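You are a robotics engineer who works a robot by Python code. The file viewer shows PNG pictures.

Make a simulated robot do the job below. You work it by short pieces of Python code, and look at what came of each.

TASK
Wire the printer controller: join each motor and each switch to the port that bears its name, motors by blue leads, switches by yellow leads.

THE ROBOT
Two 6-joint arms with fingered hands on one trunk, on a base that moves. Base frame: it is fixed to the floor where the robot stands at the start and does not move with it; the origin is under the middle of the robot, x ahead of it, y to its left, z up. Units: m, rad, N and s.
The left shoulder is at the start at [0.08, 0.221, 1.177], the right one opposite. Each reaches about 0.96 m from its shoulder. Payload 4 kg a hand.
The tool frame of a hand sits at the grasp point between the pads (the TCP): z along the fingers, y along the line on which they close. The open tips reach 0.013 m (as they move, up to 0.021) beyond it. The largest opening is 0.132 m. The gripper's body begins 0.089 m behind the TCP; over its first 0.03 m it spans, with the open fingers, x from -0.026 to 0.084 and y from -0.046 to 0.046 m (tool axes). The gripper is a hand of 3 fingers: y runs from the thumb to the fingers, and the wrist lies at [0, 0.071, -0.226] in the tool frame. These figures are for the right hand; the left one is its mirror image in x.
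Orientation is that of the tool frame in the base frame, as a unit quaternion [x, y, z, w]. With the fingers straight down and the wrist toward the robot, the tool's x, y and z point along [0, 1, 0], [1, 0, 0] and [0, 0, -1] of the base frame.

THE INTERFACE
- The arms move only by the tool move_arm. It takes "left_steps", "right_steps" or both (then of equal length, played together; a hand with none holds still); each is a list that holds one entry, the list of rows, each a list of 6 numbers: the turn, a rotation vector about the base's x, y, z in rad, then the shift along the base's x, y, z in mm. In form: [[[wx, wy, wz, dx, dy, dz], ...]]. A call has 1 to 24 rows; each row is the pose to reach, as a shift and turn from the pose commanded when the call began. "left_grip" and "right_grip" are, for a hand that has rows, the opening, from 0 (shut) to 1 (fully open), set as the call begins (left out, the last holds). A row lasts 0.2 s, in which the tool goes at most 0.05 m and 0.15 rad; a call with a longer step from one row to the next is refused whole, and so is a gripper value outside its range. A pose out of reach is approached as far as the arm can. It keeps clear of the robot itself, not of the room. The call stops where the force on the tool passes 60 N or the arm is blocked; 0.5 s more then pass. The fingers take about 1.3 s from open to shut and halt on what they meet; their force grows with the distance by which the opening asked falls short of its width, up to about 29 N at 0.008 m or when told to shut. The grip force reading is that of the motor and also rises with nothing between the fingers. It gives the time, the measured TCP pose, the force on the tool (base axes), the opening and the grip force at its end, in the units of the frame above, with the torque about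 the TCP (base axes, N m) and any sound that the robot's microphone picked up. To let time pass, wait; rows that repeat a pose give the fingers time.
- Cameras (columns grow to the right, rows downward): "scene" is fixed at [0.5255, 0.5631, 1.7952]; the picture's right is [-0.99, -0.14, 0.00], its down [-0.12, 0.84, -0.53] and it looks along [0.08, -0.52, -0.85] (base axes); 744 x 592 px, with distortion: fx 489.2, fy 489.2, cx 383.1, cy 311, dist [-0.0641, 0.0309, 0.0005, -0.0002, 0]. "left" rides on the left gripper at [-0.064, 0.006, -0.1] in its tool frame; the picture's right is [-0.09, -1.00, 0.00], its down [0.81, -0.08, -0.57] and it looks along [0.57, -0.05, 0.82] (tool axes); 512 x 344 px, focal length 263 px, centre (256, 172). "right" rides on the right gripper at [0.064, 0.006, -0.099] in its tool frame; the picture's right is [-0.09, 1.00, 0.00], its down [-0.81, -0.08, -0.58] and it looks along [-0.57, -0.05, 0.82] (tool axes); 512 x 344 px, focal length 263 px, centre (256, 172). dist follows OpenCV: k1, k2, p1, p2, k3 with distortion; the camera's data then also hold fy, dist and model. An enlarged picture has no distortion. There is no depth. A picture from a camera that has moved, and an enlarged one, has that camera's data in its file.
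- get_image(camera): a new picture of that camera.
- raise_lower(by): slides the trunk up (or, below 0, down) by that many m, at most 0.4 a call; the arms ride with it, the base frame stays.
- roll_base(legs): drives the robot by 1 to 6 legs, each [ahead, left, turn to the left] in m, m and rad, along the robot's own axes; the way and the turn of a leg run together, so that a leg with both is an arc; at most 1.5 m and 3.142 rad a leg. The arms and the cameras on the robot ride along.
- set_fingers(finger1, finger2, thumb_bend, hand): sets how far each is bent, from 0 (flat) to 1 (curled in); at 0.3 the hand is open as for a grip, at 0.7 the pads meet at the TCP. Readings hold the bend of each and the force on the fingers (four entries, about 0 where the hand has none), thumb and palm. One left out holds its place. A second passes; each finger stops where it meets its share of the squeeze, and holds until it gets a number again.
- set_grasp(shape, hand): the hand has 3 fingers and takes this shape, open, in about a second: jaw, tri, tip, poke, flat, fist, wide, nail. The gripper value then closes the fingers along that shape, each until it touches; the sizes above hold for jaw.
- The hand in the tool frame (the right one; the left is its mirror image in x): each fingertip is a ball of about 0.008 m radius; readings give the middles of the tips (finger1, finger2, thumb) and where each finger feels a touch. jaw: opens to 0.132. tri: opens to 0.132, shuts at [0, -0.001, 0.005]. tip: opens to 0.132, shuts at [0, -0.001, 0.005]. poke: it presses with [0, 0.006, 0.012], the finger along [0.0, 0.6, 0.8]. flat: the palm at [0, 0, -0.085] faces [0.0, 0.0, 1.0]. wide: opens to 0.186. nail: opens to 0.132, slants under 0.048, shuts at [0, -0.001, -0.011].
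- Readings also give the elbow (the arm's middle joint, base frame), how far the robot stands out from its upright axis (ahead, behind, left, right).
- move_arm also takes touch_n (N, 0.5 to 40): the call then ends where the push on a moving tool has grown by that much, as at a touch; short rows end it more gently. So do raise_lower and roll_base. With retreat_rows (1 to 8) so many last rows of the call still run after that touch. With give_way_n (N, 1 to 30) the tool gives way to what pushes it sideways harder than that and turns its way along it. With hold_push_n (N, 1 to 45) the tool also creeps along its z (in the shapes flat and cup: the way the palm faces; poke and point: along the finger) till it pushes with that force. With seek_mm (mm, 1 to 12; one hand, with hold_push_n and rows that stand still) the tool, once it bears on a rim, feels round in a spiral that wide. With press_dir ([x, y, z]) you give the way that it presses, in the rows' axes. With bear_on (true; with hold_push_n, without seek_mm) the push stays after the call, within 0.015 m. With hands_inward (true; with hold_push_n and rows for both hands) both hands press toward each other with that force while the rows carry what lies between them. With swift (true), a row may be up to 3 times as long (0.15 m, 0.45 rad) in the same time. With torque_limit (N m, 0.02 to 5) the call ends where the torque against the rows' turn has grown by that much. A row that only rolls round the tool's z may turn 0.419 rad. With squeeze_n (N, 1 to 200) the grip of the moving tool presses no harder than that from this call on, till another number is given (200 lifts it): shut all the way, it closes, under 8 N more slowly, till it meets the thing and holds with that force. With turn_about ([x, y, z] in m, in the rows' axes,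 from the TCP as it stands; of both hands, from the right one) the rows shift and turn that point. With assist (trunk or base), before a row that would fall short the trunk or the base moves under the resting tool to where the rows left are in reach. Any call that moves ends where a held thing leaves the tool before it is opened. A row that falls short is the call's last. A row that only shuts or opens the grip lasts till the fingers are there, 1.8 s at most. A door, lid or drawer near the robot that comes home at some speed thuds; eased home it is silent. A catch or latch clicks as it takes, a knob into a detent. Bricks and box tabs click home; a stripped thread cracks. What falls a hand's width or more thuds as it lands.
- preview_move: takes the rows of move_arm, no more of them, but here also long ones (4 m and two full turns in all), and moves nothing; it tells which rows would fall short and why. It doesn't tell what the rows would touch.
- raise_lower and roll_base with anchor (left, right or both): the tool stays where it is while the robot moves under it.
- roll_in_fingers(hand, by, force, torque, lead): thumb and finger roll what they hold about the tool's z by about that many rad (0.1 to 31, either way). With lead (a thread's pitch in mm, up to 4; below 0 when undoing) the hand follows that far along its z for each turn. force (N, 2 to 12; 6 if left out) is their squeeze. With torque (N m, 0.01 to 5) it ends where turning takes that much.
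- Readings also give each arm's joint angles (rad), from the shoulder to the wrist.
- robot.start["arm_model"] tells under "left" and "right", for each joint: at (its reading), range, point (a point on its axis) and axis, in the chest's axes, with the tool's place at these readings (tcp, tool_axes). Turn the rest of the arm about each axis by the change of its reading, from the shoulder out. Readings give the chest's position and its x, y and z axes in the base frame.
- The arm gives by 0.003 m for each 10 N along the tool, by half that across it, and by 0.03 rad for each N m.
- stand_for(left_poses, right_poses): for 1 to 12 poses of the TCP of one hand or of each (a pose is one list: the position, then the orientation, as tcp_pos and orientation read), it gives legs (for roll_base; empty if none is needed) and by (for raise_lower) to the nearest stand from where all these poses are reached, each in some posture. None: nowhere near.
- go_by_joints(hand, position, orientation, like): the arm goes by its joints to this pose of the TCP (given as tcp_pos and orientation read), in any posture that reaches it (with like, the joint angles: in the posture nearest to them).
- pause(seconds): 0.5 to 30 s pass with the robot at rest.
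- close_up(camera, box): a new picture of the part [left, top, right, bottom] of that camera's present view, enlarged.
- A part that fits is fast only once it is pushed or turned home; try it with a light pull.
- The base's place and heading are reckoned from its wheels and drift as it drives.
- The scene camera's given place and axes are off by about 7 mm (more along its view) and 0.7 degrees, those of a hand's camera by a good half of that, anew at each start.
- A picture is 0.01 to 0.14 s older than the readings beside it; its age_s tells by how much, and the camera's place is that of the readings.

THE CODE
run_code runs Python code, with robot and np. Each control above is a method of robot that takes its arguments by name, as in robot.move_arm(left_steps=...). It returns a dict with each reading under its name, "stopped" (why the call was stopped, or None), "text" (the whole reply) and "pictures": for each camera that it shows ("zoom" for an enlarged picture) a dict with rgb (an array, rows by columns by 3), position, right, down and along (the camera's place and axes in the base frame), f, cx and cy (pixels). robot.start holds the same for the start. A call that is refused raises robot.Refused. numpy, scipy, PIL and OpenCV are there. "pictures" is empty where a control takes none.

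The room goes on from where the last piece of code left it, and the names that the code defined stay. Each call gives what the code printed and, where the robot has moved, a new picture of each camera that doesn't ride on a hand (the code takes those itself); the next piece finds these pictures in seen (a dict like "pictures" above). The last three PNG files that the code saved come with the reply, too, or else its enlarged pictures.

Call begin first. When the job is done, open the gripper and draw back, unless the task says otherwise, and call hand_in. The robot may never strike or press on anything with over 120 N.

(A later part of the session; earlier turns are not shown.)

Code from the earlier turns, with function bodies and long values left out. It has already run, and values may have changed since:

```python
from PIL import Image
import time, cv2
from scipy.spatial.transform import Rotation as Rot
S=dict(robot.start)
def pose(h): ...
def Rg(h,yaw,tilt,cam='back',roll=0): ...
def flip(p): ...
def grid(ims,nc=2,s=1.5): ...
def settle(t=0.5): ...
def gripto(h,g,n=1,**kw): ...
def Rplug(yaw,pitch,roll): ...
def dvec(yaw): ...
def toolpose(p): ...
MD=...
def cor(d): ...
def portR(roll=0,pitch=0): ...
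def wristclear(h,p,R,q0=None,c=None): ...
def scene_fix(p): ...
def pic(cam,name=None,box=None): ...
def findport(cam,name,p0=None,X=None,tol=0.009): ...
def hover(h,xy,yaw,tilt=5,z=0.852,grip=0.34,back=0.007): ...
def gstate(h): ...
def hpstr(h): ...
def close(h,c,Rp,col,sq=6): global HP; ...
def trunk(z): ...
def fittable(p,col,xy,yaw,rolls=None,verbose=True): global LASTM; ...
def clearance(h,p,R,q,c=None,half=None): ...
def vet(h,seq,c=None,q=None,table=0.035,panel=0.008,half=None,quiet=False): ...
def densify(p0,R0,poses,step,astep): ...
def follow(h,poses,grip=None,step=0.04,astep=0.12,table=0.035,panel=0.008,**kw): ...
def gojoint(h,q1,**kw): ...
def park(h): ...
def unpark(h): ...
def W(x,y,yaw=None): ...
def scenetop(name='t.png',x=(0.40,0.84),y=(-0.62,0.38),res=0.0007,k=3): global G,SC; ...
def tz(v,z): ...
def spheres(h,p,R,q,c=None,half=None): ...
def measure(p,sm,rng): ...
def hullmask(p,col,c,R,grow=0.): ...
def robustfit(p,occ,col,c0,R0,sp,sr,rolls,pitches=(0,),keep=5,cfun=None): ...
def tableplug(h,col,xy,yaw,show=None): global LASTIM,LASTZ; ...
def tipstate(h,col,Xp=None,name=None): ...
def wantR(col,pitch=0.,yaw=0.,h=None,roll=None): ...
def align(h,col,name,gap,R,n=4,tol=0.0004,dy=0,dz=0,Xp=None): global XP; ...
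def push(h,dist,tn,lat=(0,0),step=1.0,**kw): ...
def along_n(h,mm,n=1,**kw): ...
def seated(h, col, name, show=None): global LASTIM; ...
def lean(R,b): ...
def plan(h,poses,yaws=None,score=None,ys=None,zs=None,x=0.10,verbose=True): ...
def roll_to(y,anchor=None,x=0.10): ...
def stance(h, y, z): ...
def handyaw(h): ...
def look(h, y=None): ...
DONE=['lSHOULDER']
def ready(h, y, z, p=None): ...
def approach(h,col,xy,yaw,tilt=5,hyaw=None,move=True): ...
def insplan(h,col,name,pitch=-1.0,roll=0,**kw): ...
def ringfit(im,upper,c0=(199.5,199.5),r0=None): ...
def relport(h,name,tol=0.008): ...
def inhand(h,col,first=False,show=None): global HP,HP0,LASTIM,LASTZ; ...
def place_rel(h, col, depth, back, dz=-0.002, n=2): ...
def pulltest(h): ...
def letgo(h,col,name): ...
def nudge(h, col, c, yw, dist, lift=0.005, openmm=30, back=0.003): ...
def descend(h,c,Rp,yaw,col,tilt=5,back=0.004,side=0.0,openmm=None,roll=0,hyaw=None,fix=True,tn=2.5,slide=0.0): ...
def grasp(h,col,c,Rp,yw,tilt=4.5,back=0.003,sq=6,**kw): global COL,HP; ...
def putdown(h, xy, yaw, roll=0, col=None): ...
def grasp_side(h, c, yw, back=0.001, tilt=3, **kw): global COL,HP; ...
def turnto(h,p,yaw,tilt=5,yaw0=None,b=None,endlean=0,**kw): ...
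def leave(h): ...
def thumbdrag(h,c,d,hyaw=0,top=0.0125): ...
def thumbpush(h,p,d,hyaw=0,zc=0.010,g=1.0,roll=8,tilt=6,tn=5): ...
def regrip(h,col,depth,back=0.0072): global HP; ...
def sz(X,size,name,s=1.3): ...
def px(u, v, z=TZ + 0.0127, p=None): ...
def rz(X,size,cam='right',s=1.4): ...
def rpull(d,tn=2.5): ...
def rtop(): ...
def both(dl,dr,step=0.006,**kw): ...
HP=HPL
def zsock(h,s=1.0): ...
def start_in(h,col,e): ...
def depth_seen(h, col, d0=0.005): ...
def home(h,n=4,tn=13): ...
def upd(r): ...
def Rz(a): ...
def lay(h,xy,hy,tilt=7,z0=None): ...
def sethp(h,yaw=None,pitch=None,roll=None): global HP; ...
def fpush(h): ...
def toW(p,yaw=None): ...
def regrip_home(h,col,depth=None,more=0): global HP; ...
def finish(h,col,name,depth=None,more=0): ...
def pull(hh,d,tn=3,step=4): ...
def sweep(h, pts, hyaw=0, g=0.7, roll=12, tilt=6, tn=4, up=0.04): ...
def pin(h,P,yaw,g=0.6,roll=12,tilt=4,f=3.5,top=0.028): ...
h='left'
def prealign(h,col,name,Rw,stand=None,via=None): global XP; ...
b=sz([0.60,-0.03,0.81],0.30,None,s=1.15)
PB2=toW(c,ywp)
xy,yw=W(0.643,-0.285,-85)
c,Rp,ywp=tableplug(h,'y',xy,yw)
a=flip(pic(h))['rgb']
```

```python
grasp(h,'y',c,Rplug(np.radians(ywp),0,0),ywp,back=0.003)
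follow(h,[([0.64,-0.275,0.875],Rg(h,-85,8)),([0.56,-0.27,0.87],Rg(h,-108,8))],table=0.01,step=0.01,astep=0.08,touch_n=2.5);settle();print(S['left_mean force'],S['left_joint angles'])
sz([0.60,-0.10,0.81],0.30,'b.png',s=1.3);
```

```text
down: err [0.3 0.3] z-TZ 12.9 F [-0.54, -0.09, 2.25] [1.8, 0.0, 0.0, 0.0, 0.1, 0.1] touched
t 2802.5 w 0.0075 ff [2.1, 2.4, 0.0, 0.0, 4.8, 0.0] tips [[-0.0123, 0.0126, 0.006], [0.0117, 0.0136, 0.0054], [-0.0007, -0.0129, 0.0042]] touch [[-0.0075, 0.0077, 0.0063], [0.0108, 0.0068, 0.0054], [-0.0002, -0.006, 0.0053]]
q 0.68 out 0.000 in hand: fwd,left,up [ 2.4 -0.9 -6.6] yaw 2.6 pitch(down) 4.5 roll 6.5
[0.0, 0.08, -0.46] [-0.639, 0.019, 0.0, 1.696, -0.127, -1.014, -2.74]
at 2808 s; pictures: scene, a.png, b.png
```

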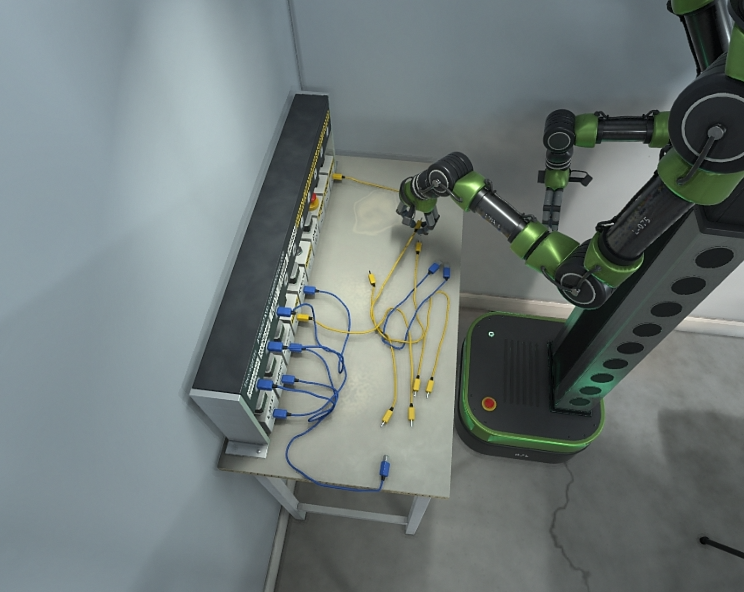

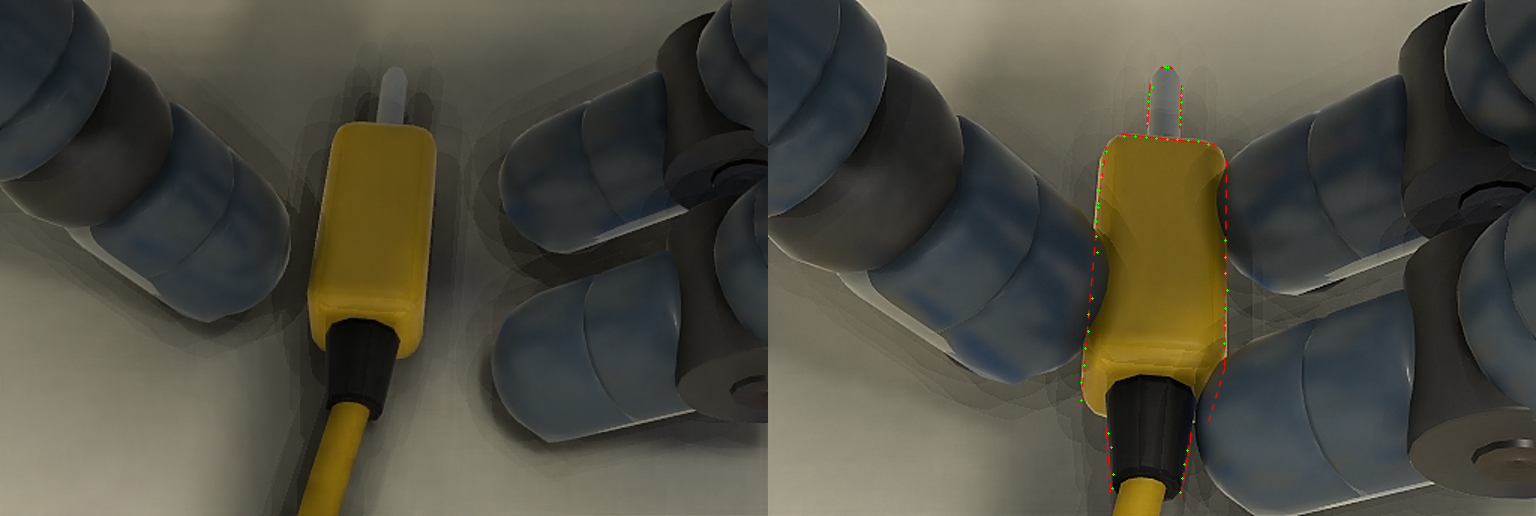

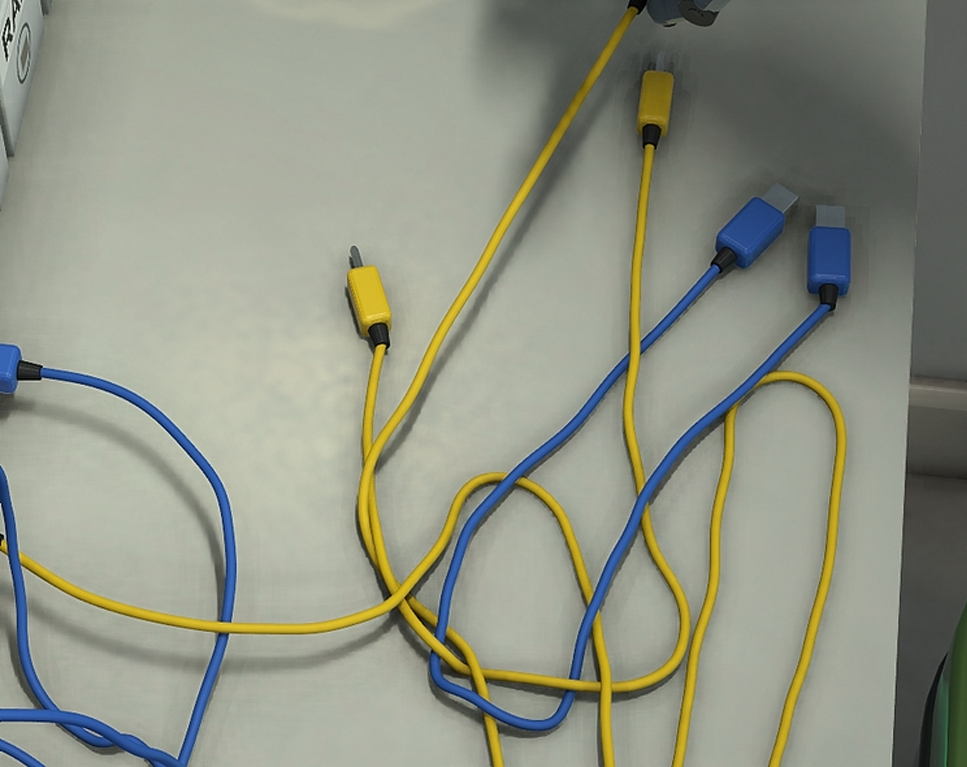

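```python
follow(h,[([0.588,-0.282,0.855],Rg(h,-105,6))],table=0.01,step=0.01);settle();inhand(h,'y')
c,Rp,ywp=putdown(h,[0.590,-0.288],-105,col='y');PC1=toW(c,ywp);print(PC1)
xy,yw=W(0.646,-0.130,-72)
follow(h,[(np.r_[0.62,-0.2,0.875],Rg(h,-85,5)),(np.r_[xy,0.855]-0.003*dvec(yw),Rg(h,yw,5))],table=0.02);settle()
c,Rp,ywp=tableplug(h,'y',xy,yw)
a=flip(pic(h))['rgb'];Image.fromarray(grid([cv2.resize(a,None,fx=1.5,fy=1.5),LASTIM],2,1)).save('a.png');print(S['left_joint angles'])
```

```text
q 0.68 out 0.000 in hand: fwd,left,up [ 2.6 -0.4 -6.5] yaw 3.2 pitch(down) 4.1 roll 6.2
table fit q 0.71 out 0.001 [ 0.5889 -0.2894  0.8094] yaw,pitch(down),roll [-100.     0.3   -9.2]
(array([ 0.5811, -0.2855]), np.float64(-100.1127039139517))
table fit q 0.74 out 0.001 [ 0.6542 -0.138   0.8096] yaw,pitch(down),roll [-66.9   0.4   8.7]
[-0.361, 0.089, 0.0, 1.576, -0.414, -1.086, -2.346]
at 2825 s; pictures: scene, a.png
```

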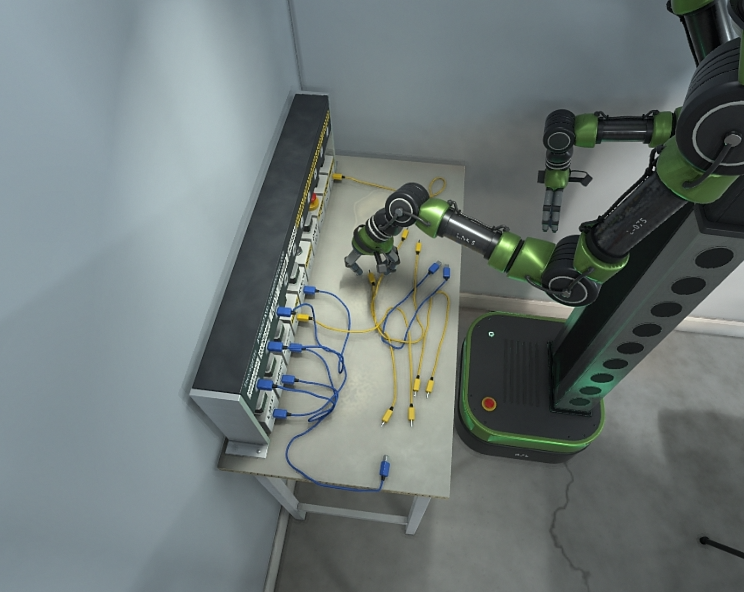

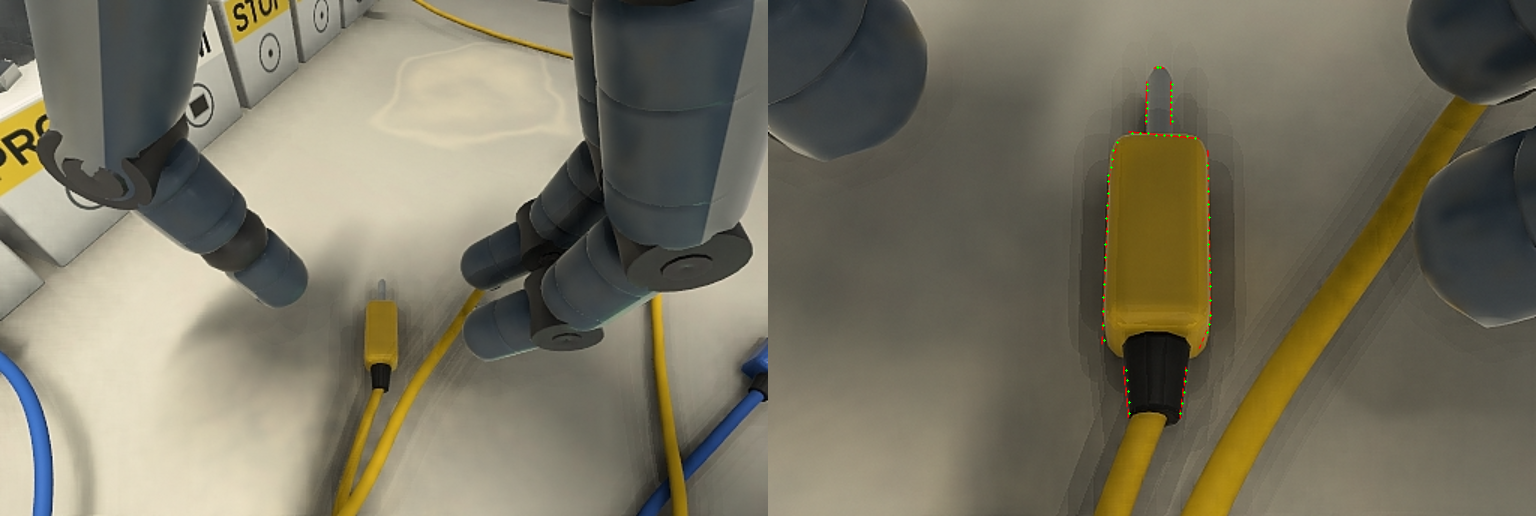

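```python
c,Rp,ywp=nudge(h,'y',c,ywp,0.024,lift=0.004,openmm=22,back=-0.002)
a=flip(pic(h))['rgb'];Image.fromarray(grid([cv2.resize(a,None,fx=1.5,fy=1.5),LASTIM],2,1)).save('a.png')
```

```text
table fit q 0.84 out 0.000 [ 0.6767 -0.128   0.8091] yaw,pitch(down),roll [-72.8   1.   -5.1]
at 2838 s; pictures: scene, a.png
```

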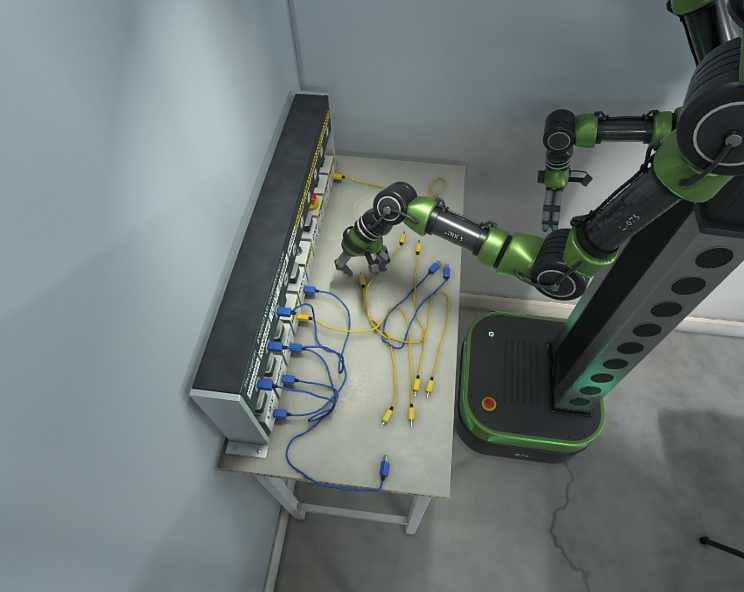

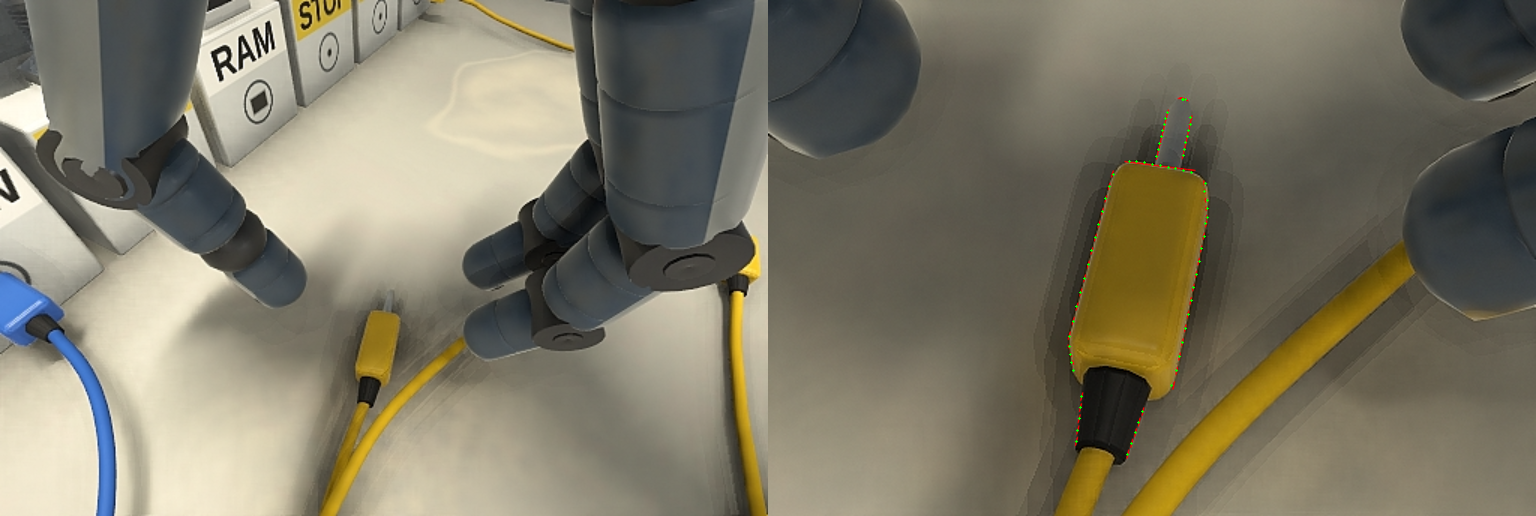

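```python
grasp(h,'y',c,Rplug(np.radians(ywp),0,0),ywp,back=0.003,tilt=6,slide=0.009,side=-0.0015,openmm=21)
Rw,y,z=insplan(h,'y','lPROBE',pitch=3,roll=0)
for ro in (-6,6): insplan(h,'y','lPROBE',pitch=3,roll=ro)
```

```text
landed z-TZ 13.5
down: err [-0.  -0.2] z-TZ 14.1 F [-0.08, -0.54, 0.76] [0.0, 0.1, 0.0, 0.0, 0.0, 0.1] touched
t 2855.9 w 0.0062 ff [3.9, 4.0, 0.1, 0.0, 7.8, 0.0] tips [[-0.0124, 0.0127, 0.0059], [0.0125, 0.0131, 0.006], [-0.0004, -0.0114, 0.0052]] touch [[-0.0114, 0.0073, 0.0062], [0.011, 0.0068, 0.0059], [0.0003, -0.0061, 0.0044]]
q 0.71 out 0.000 in hand: fwd,left,up [-0.2 -1.5 -6.9] yaw 1.9 pitch(down) 6.8 roll -3.1
stance y -0.21 z 1.38 margin 0.16 [-0.39  0.75  0.    0.69 -0.71 -1.59 -1.1 ]
{'e': np.float64(0.0), 'm': np.float64(0.39), 'wrist': np.float64(0.0113), 'wz': np.float64(1.054), 'palm': np.float64(0.0138), 'q': array([-0.39,  0.75,  0.  ,  0.69, -0.71, -1.59, -1.1 ])}
stance y -0.21 z 1.42 margin 0.27 [-0.35  0.76  0.    0.58 -0.62 -1.44 -1.05]
{'e': np.float64(0.0001), 'm': np.float64(0.28), 'wrist': np.float64(0.0105), 'wz': np.float64(1.06), 'palm': np.float64(0.0137), 'q': array([-0.35,  0.76,  0.  ,  0.58, -0.62, -1.44, -1.05])}
stance y -0.21 z 1.38 margin 0.14 [-0.42  0.84  0.    0.5  -0.79 -1.58 -1.01]
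{'e': np.float64(0.0), 'm': np.float64(0.2), 'wrist': np.float64(0.0091), 'wz': np.float64(1.045), 'palm': np.float64(0.0137), 'q': array([-0.42,  0.84,  0.  ,  0.5 , -0.79, -1.58, -1.01])}
at 2856 s; pictures: scene, a.png
```

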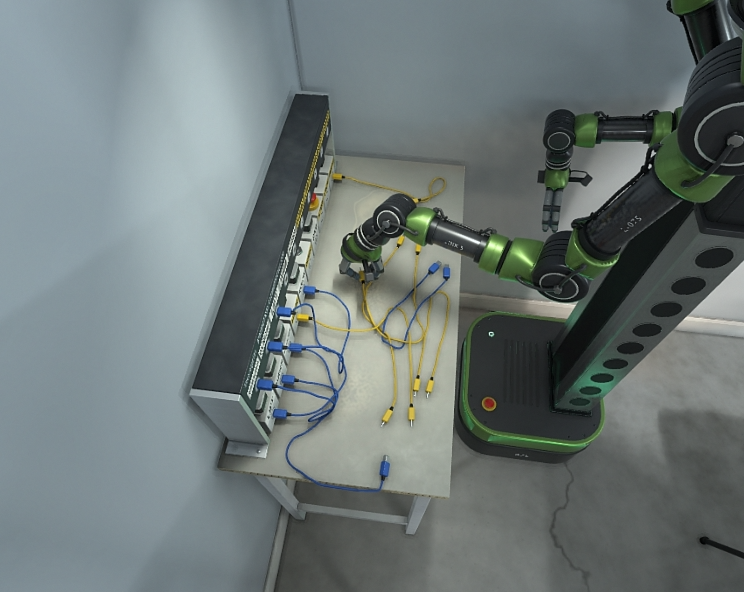

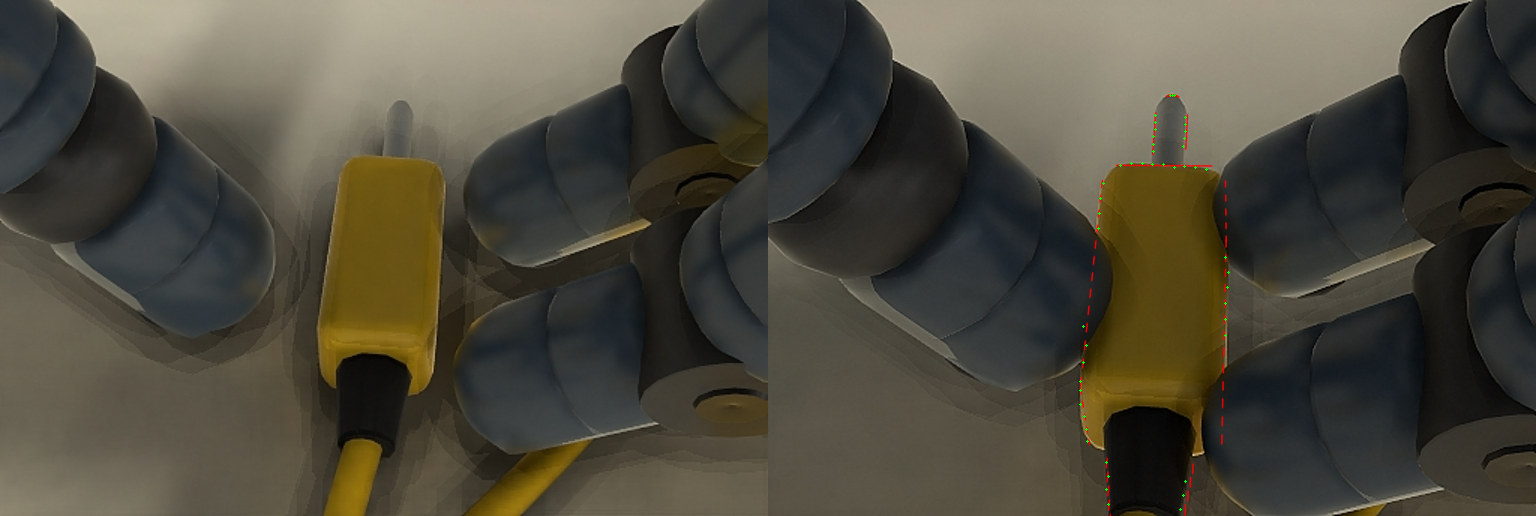

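```python
stance(h,-0.21,1.39)
follow(h,[([0.72,-0.145,0.838],Rg(h,-50,7)),([0.752,-0.165,0.84],Rg(h,-30,8))],table=0.01,panel=0.004,step=0.006,astep=0.06,touch_n=2.5);settle();print(S['left_mean force'])
sz([0.60,-0.04,0.81],0.45,'b.png',s=1.4);
```

```text
[-0.19, 0.09, -0.18]
at 2863 s; pictures: scene, b.png
```

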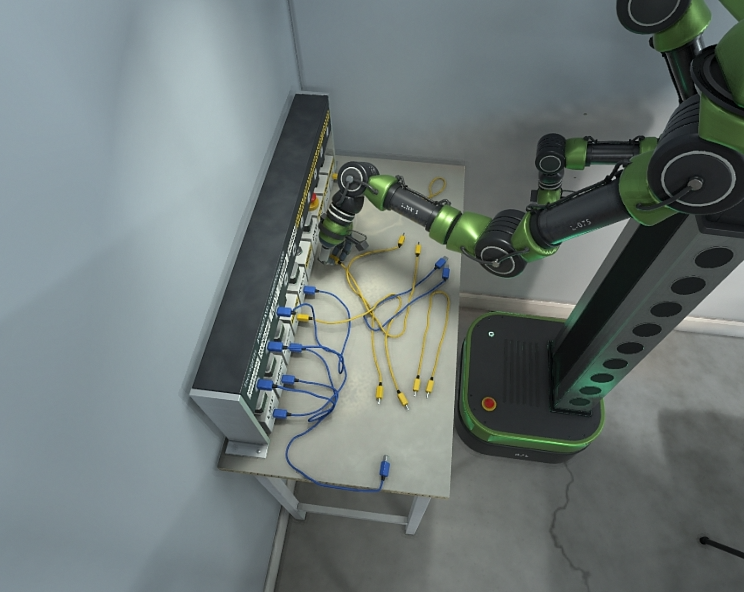

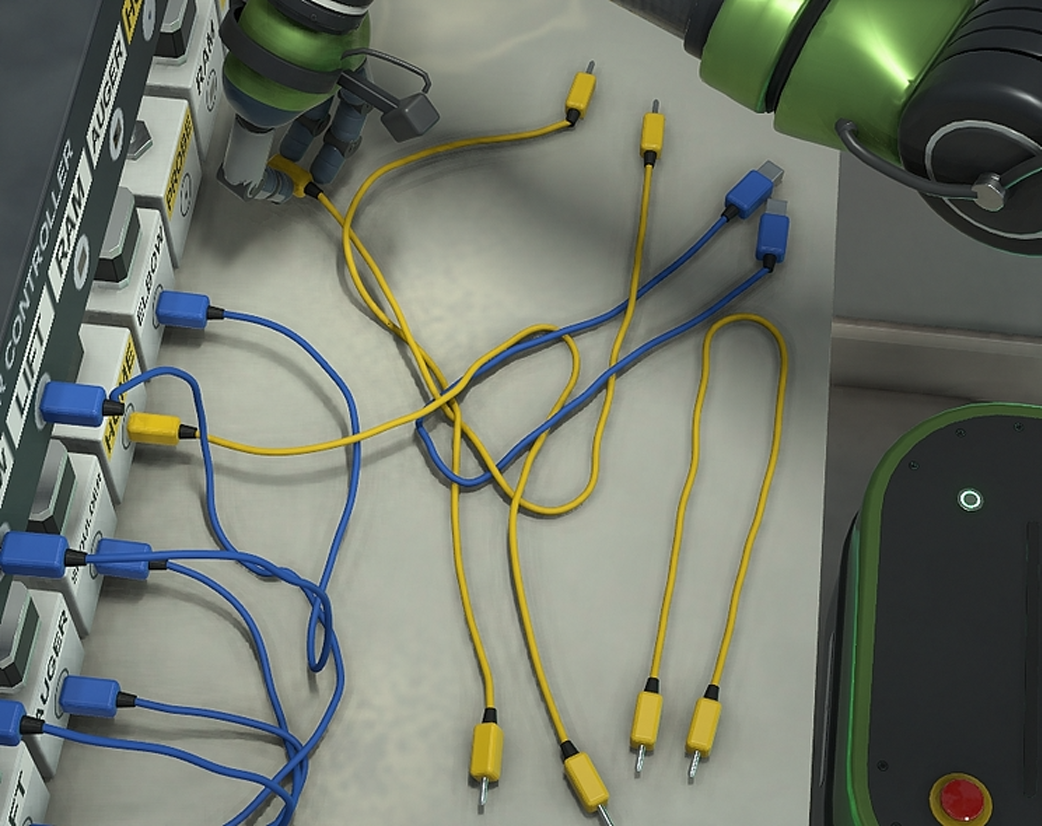

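```python
stance(h,-0.21,1.36)
follow(h,[([0.752,-0.235,0.84],Rg(h,-42,8))],table=0.01,panel=0.004,step=0.006,astep=0.06,touch_n=2.5);settle();print(S['left_mean force'])
a=sz([0.60,-0.07,0.81],0.45,None,s=1.15)
follow(h,[([0.745,-0.20,0.865],Rg(h,-25,8)),([0.735,-0.16,0.865],Rg(h,-5,9))],table=0.01,panel=0.004,step=0.008,astep=0.06,touch_n=2.5);settle()
stance(h,-0.21,1.385)
b=sz([0.60,-0.07,0.81],0.45,None,s=1.15);Image.fromarray(grid([a,b],2,1)).save('b.png');gstate(h)
```

```text
[0.05, 0.24, -0.61]
t 2874.8 w 0.0062 ff [3.9, 3.9, 0.0, 0.1, 7.6, 0.1] tips [[-0.0124, 0.0127, 0.0059], [0.0125, 0.0131, 0.006], [0.0003, -0.0114, 0.0042]] touch [[-0.0101, 0.0083, 0.006], [0.0109, 0.0069, 0.0068], [0.0, -0.0064, 0.0055]]
at 2875 s; pictures: scene, b.png
```

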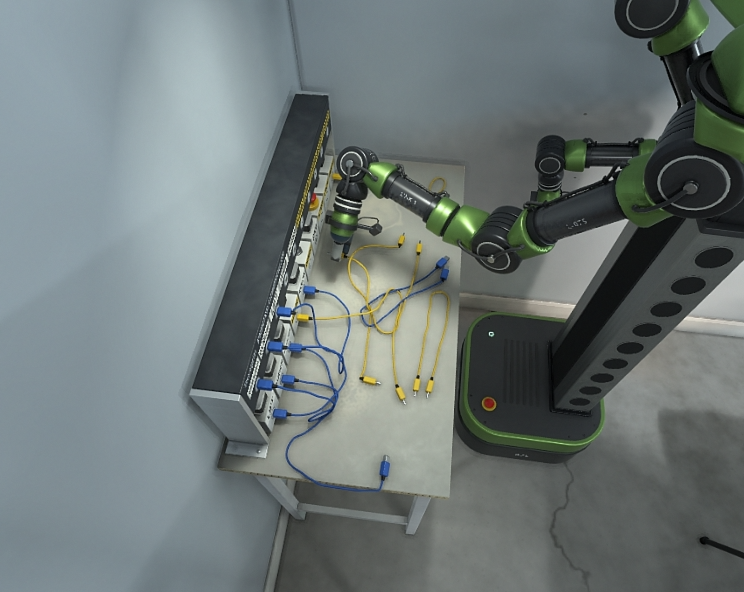

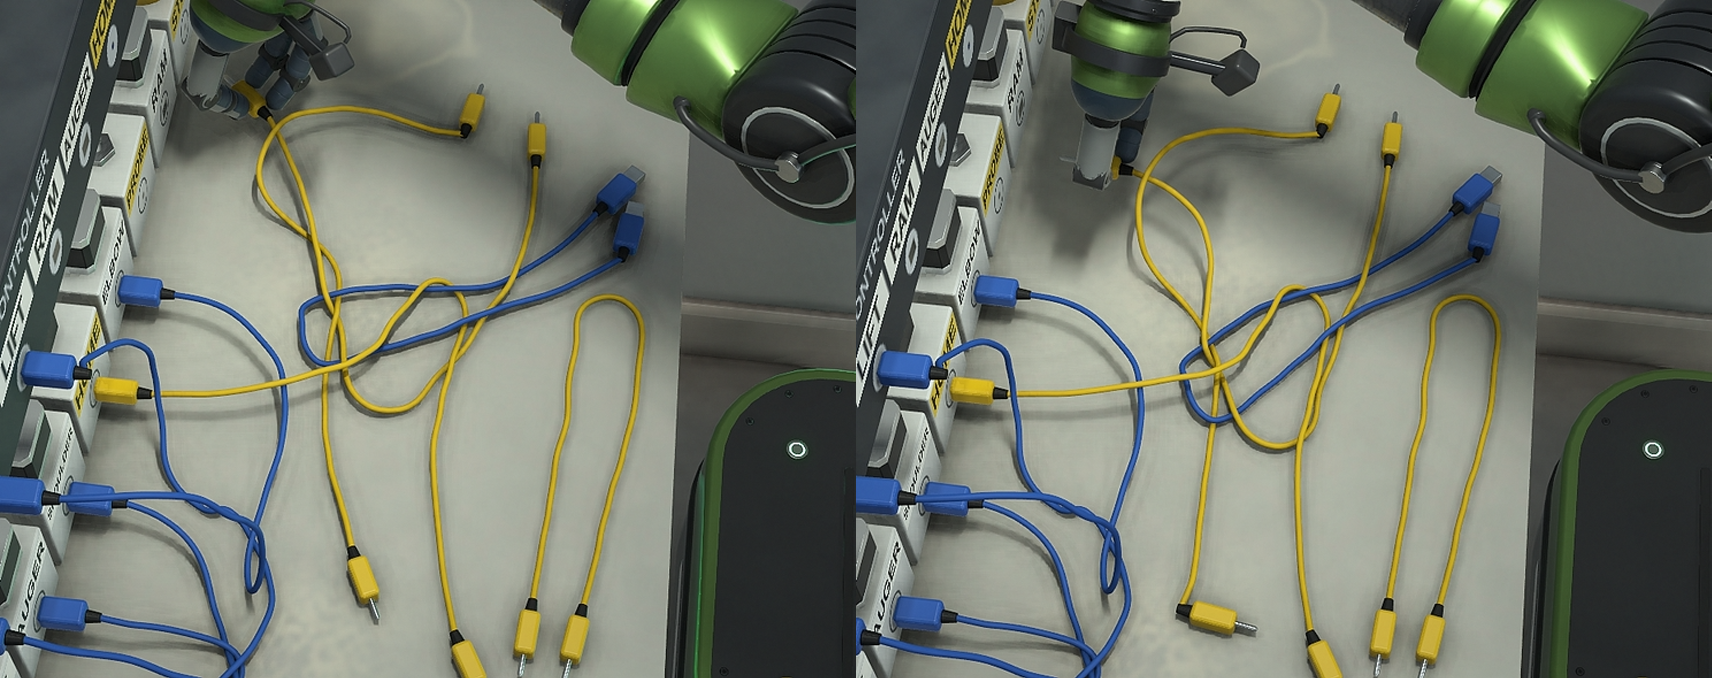

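```python
inhand(h,'y');Rw=wantR('y',pitch=2.5,h=h,roll=0)
e,Rw=prealign(h,'y','lPROBE',Rw,via=[(0.04,0,0.025)])
a=flip(pic(h))['rgb'];Image.fromarray(grid([cv2.resize(a,None,fx=1.4,fy=1.4),zsock(h,1.4)],2,1)).save('a.png')
print(np.degrees(Rot.from_matrix(pose(h)[1]@Rg(h,0,0).T).as_euler('ZYX')))
```

```text
q 0.70 out 0.000 in hand: fwd,left,up [-0.1 -1.3 -7. ] yaw 1.9 pitch(down) 6.6 roll 2.9
loc 2 ports; d [ 0.001   0.0013 -0.0027 -0.0001  0.     -0.     -0.    ] med res mm 0.0
q 0.71 out 0.000 in hand: fwd,left,up [-0.2 -1.3 -6.9] yaw 2.1 pitch(down) 6.6 roll 2.4
q 0.79 out 0.000 in hand: fwd,left,up [-0.4 -1.1 -6.9] yaw 1.6 pitch(down) 6.1 roll 6.0
  seen [ 0.2  1.2 -0.2] tip rel [-16.1  -2.   -0.6] ypr [-0.4 -3.   6.5]
  seen [0.2 0.9 0.7] tip rel [-11.2   0.3   0.7] ypr [-0.1 -2.6  3.1]
q 0.77 out 0.000 in hand: fwd,left,up [-0.3 -1.5 -7. ] yaw 2.4 pitch(down) 6.0 roll -4.6
  seen [0.2 0.9 0.7] tip rel [-11.1   0.3   0.6] ypr [ 0.7 -2.6 -7.7]
  seen [0.  0.5 0. ] tip rel [-10.2  -0.4   0. ] ypr [ 0.1 -2.5  2.9]
[-2.056  -7.9047  8.0759]
at 2882 s; pictures: scene, a.png
```

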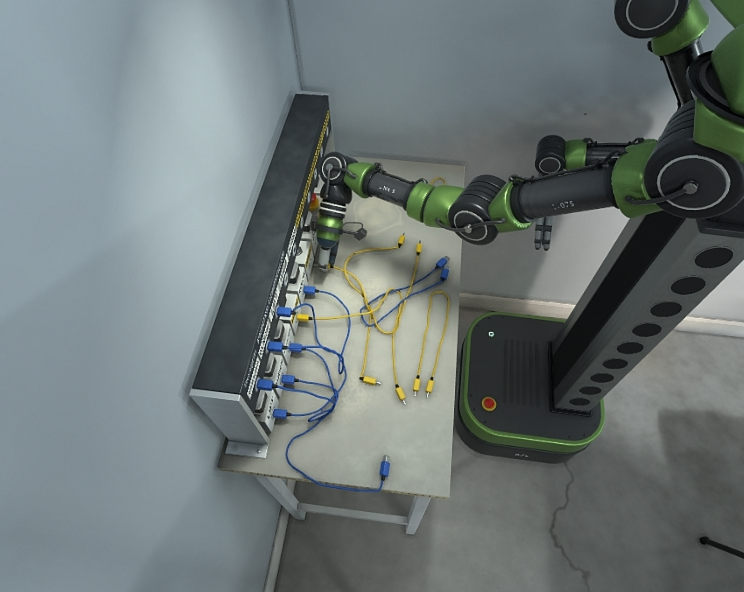

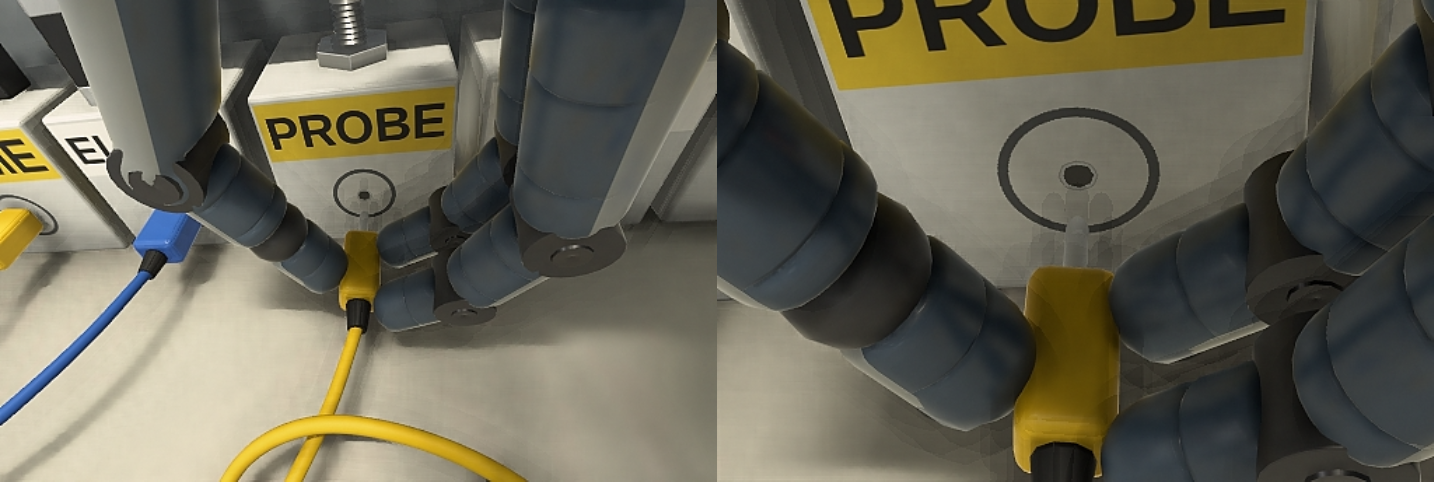

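```python
e=start_in(h,'y',e);print(wristclear(h,*pose(h),np.array(S[h+'_joint angles'])))
Image.fromarray(zsock(h,1.4)).save('b.png')
s,d=depth_seen(h,'y');print(s,d)
if e[0]>0.004 and d>0.004: print(finish(h,'y','lPROBE',more=1.5),DONE)
```

```text
push stop [] tip [-2.1  1.2  0.1] F [-1.99, 0.68, -0.3] ff [4.0, 3.6, 0.1, 0.0, 8.1, 0.0] w 0.0063 touch [[-0.0112, 0.0076, 0.006], [0.0101, 0.0071, 0.0068], [-0.0002, -0.0062, 0.0048]]
{'e': np.float64(0.0), 'm': np.float64(0.31), 'wrist': np.float64(0.014), 'wz': np.float64(1.046), 'palm': np.float64(0.0203), 'q': array([-0.44,  0.77,  0.  ,  0.61, -0.8 , -1.65, -1.06])}
4 -0.002
at 2885 s; pictures: scene, b.png
```

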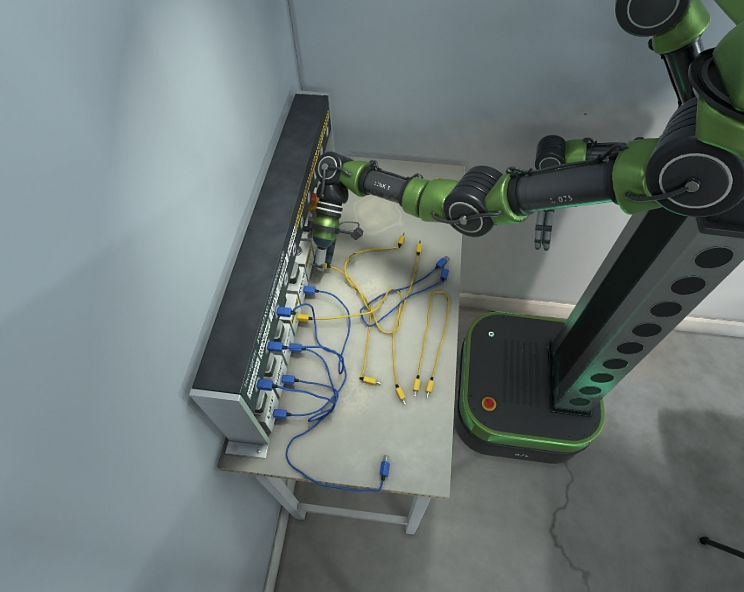

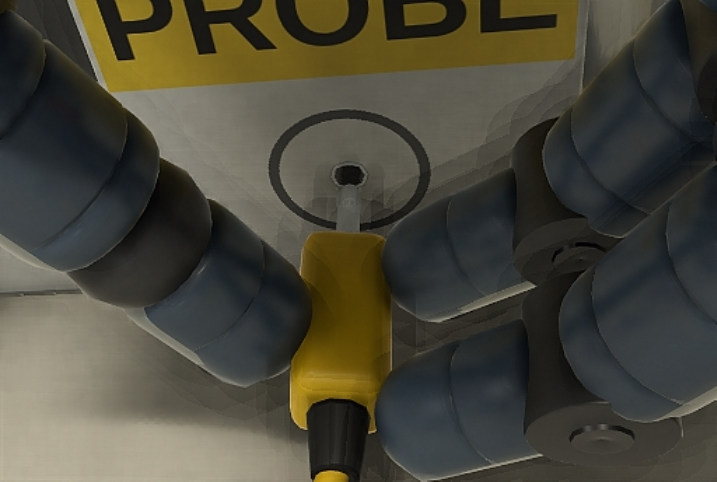

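```python
def fixdepth(h,col,ex):
    # the tip touched the face when the model put it ex in front of it: slide the model along the line of sight
    global HP
    p0=pic(h);tp,tR=toolpose(p0);c=tp+tR@HP[0];tip=c+tR@HP[1][:,0]*MD[col]['t'];r=tip-np.array(p0['position']);d=r*(-ex)/(r@portR()[:,0])
    HP=(HP[0]+tR.T@d,HP[1]);print('moved model by',(d*1000).round(1))
fixdepth(h,'y',-0.0017)
along_n(h,-5,2);settle()
e=align(h,'y','lPROBE',0.005,Rw,n=3,tol=0.0005,Xp=XP);a=zsock(h,1.4)
r,e=push(h,14,4,lat=-e[1:]*700,step=0.8)
Image.fromarray(grid([a,zsock(h,1.4)],2,1)).save('a.png');print(depth_seen(h,'y'))
```

```text
moved model by [ 1.7  0.3 -1.5]
  seen [0.3 1.2 1.7] tip rel [-4.5 -0.2 -2. ] ypr [ 0.1 -2.6  2.9]
  seen [-0.2  1.4  0.4] tip rel [-5.   0.1  0.4] ypr [ 0.1 -2.5  2.8]
push stop [] tip [ 4.1 -0.3  1.5] F [-0.63, 0.1, 0.45] ff [3.6, 4.5, 0.0, 0.0, 8.1, 0.0] w 0.0063 touch [[-0.0109, 0.0079, 0.0066], [0.011, 0.0076, 0.0064], [0.0005, -0.0056, 0.005]]
(np.int64(6), 0.0045)
at 2892 s; pictures: scene, a.png
```

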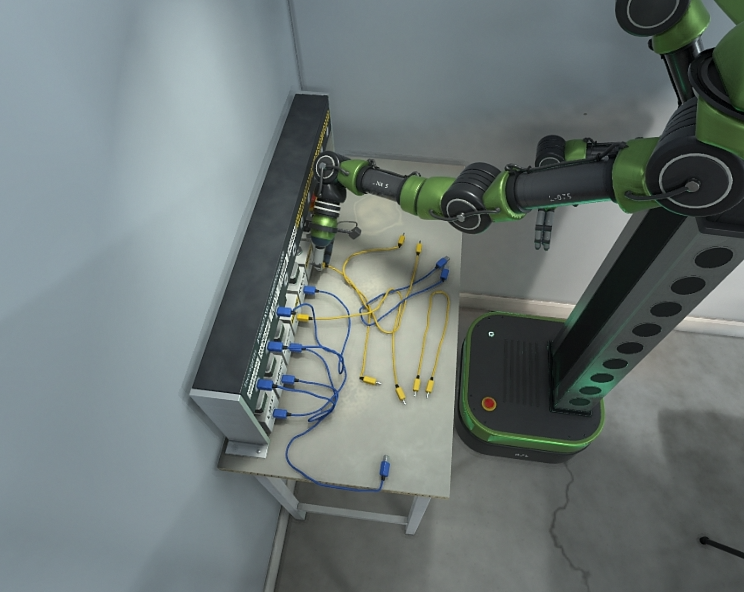

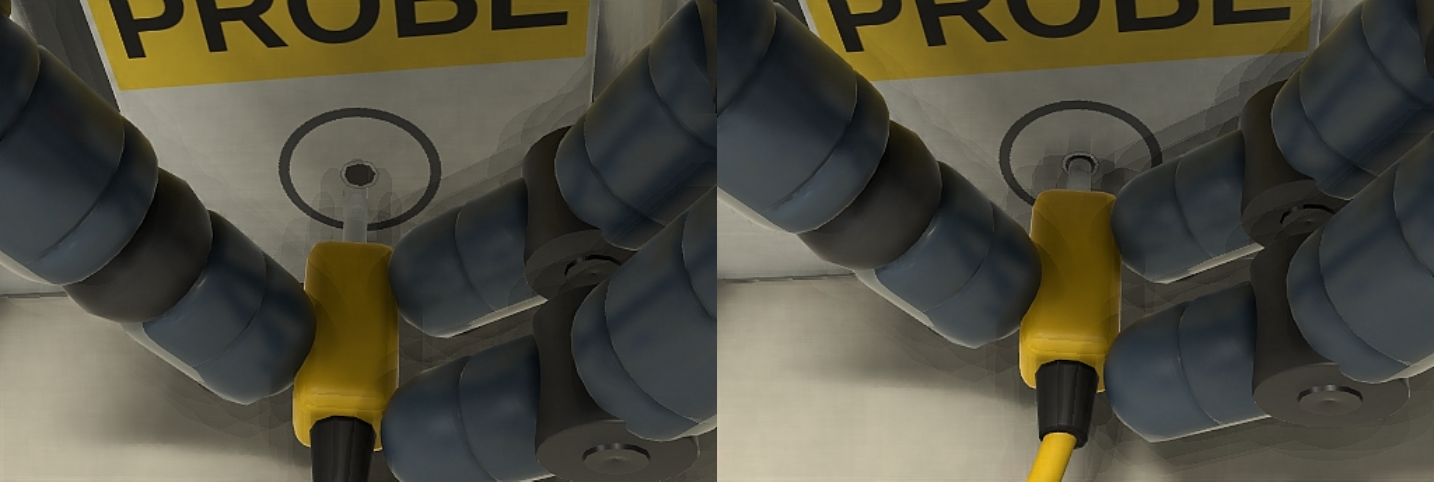

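```python
gripto(h,0.0,squeeze_n=10);r,e=push(h,7,8,step=.6);print(wristclear(h,*pose(h),np.array(S[h+'_joint angles'])))
print(finish(h,'y','lPROBE',more=1.0),DONE)
```

```text
push full [] tip [ 9.1 -1.1  0. ] F [-6.86, 0.23, 1.33] ff [6.2, 5.9, 0.0, 0.0, 12.4, 0.0] w 0.0058 touch [[-0.0109, 0.007, 0.0049], [0.0106, 0.0069, 0.0058], [0.0002, -0.0058, 0.0046]]
{'e': np.float64(0.0001), 'm': np.float64(0.17), 'wrist': np.float64(0.0033), 'wz': np.float64(1.045), 'palm': np.float64(0.011), 'q': array([-0.43,  0.85,  0.  ,  0.47, -0.8 , -1.61, -1.03])}
depth after opening 6 0.0075000000000000015
t 2904.7 w 0.0092 ff [5.4, 7.3, 0.0, 0.0, 13.5, 0.0] tips [[-0.0126, 0.0093, 0.004], [0.0119, 0.0134, 0.005], [-0.0002, -0.0119, 0.003]] touch [[-0.0115, 0.0042, 0.0015], [0.0105, 0.007, 0.0051], [-0.0002, -0.0054, 0.0029]]
  SOUND (2910.2, 'heard: snap')
push stop ['heard: snap'] tip [12.6  1.4 -4.5] F [-5.65, 0.32, 1.03] ff [6.1, 7.6, 0.0, 0.0, 15.1, 0.0] w 0.0096 touch [[-0.011, 0.0036, 0.0031], [0.0104, 0.0068, 0.0043], [0.0009, -0.0047, 0.0033]]
snap True (np.int64(6), 0.01175)
pull [-2.2, -1.1, 2.4]
True ['lSHOULDER', 'lEMPTY', 'lAUGER', 'lLIFT', 'uLIFT', 'uSHOULDER', 'uELBOW', 'lELBOW', 'lHOME', 'lPROBE']
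at 2919 s; pictures: scene, a.png
```

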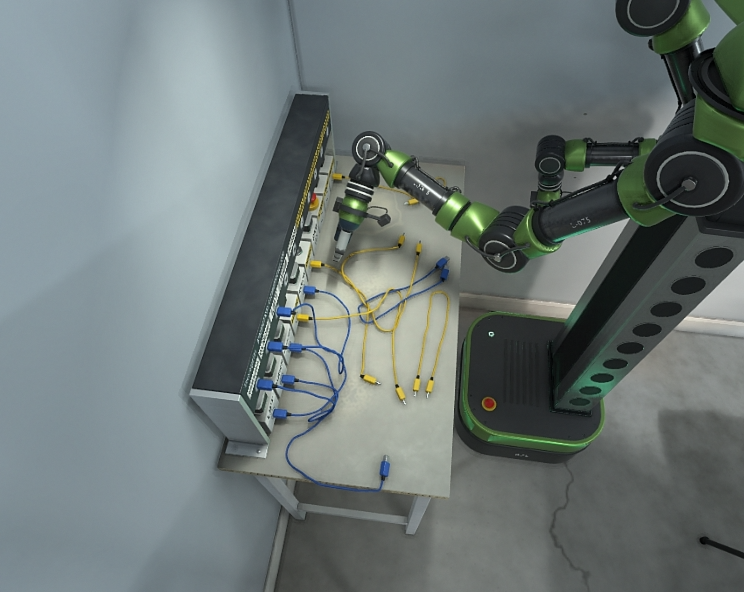

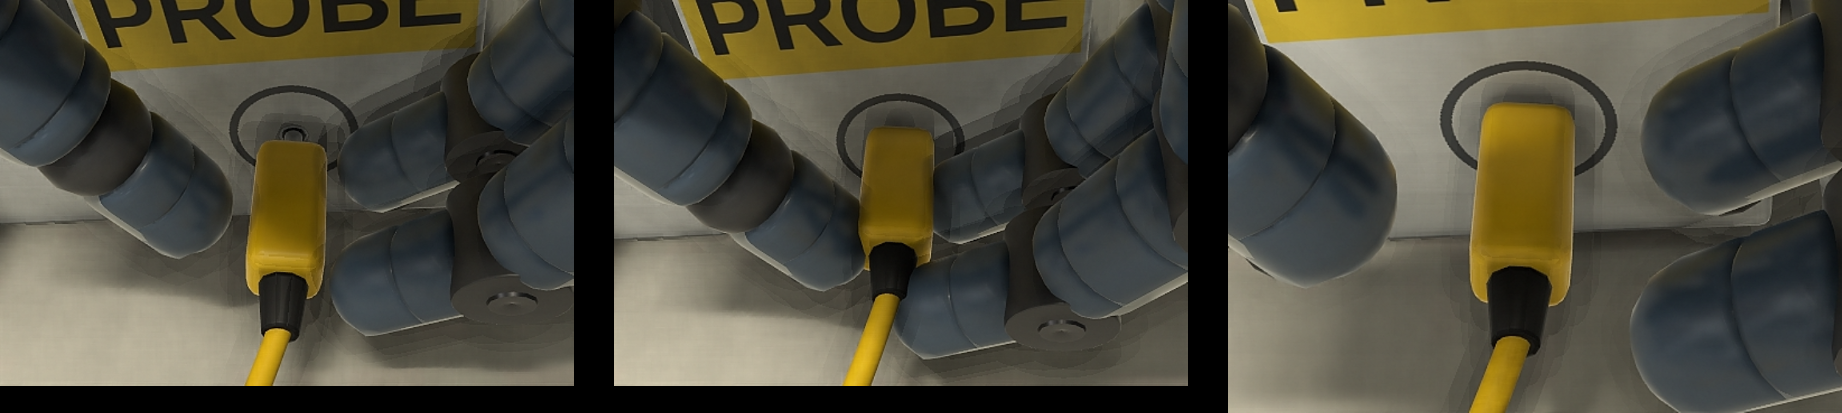

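```python
leave('left')
scenetop('t.png',x=(0.40,0.84),y=(-0.58,0.38),res=0.0006,k=3)
sz([0.62,-0.08,0.81],0.28,'b.png',s=1.6);
```

```text
at 2932 s; pictures: scene, t.png, b.png
```

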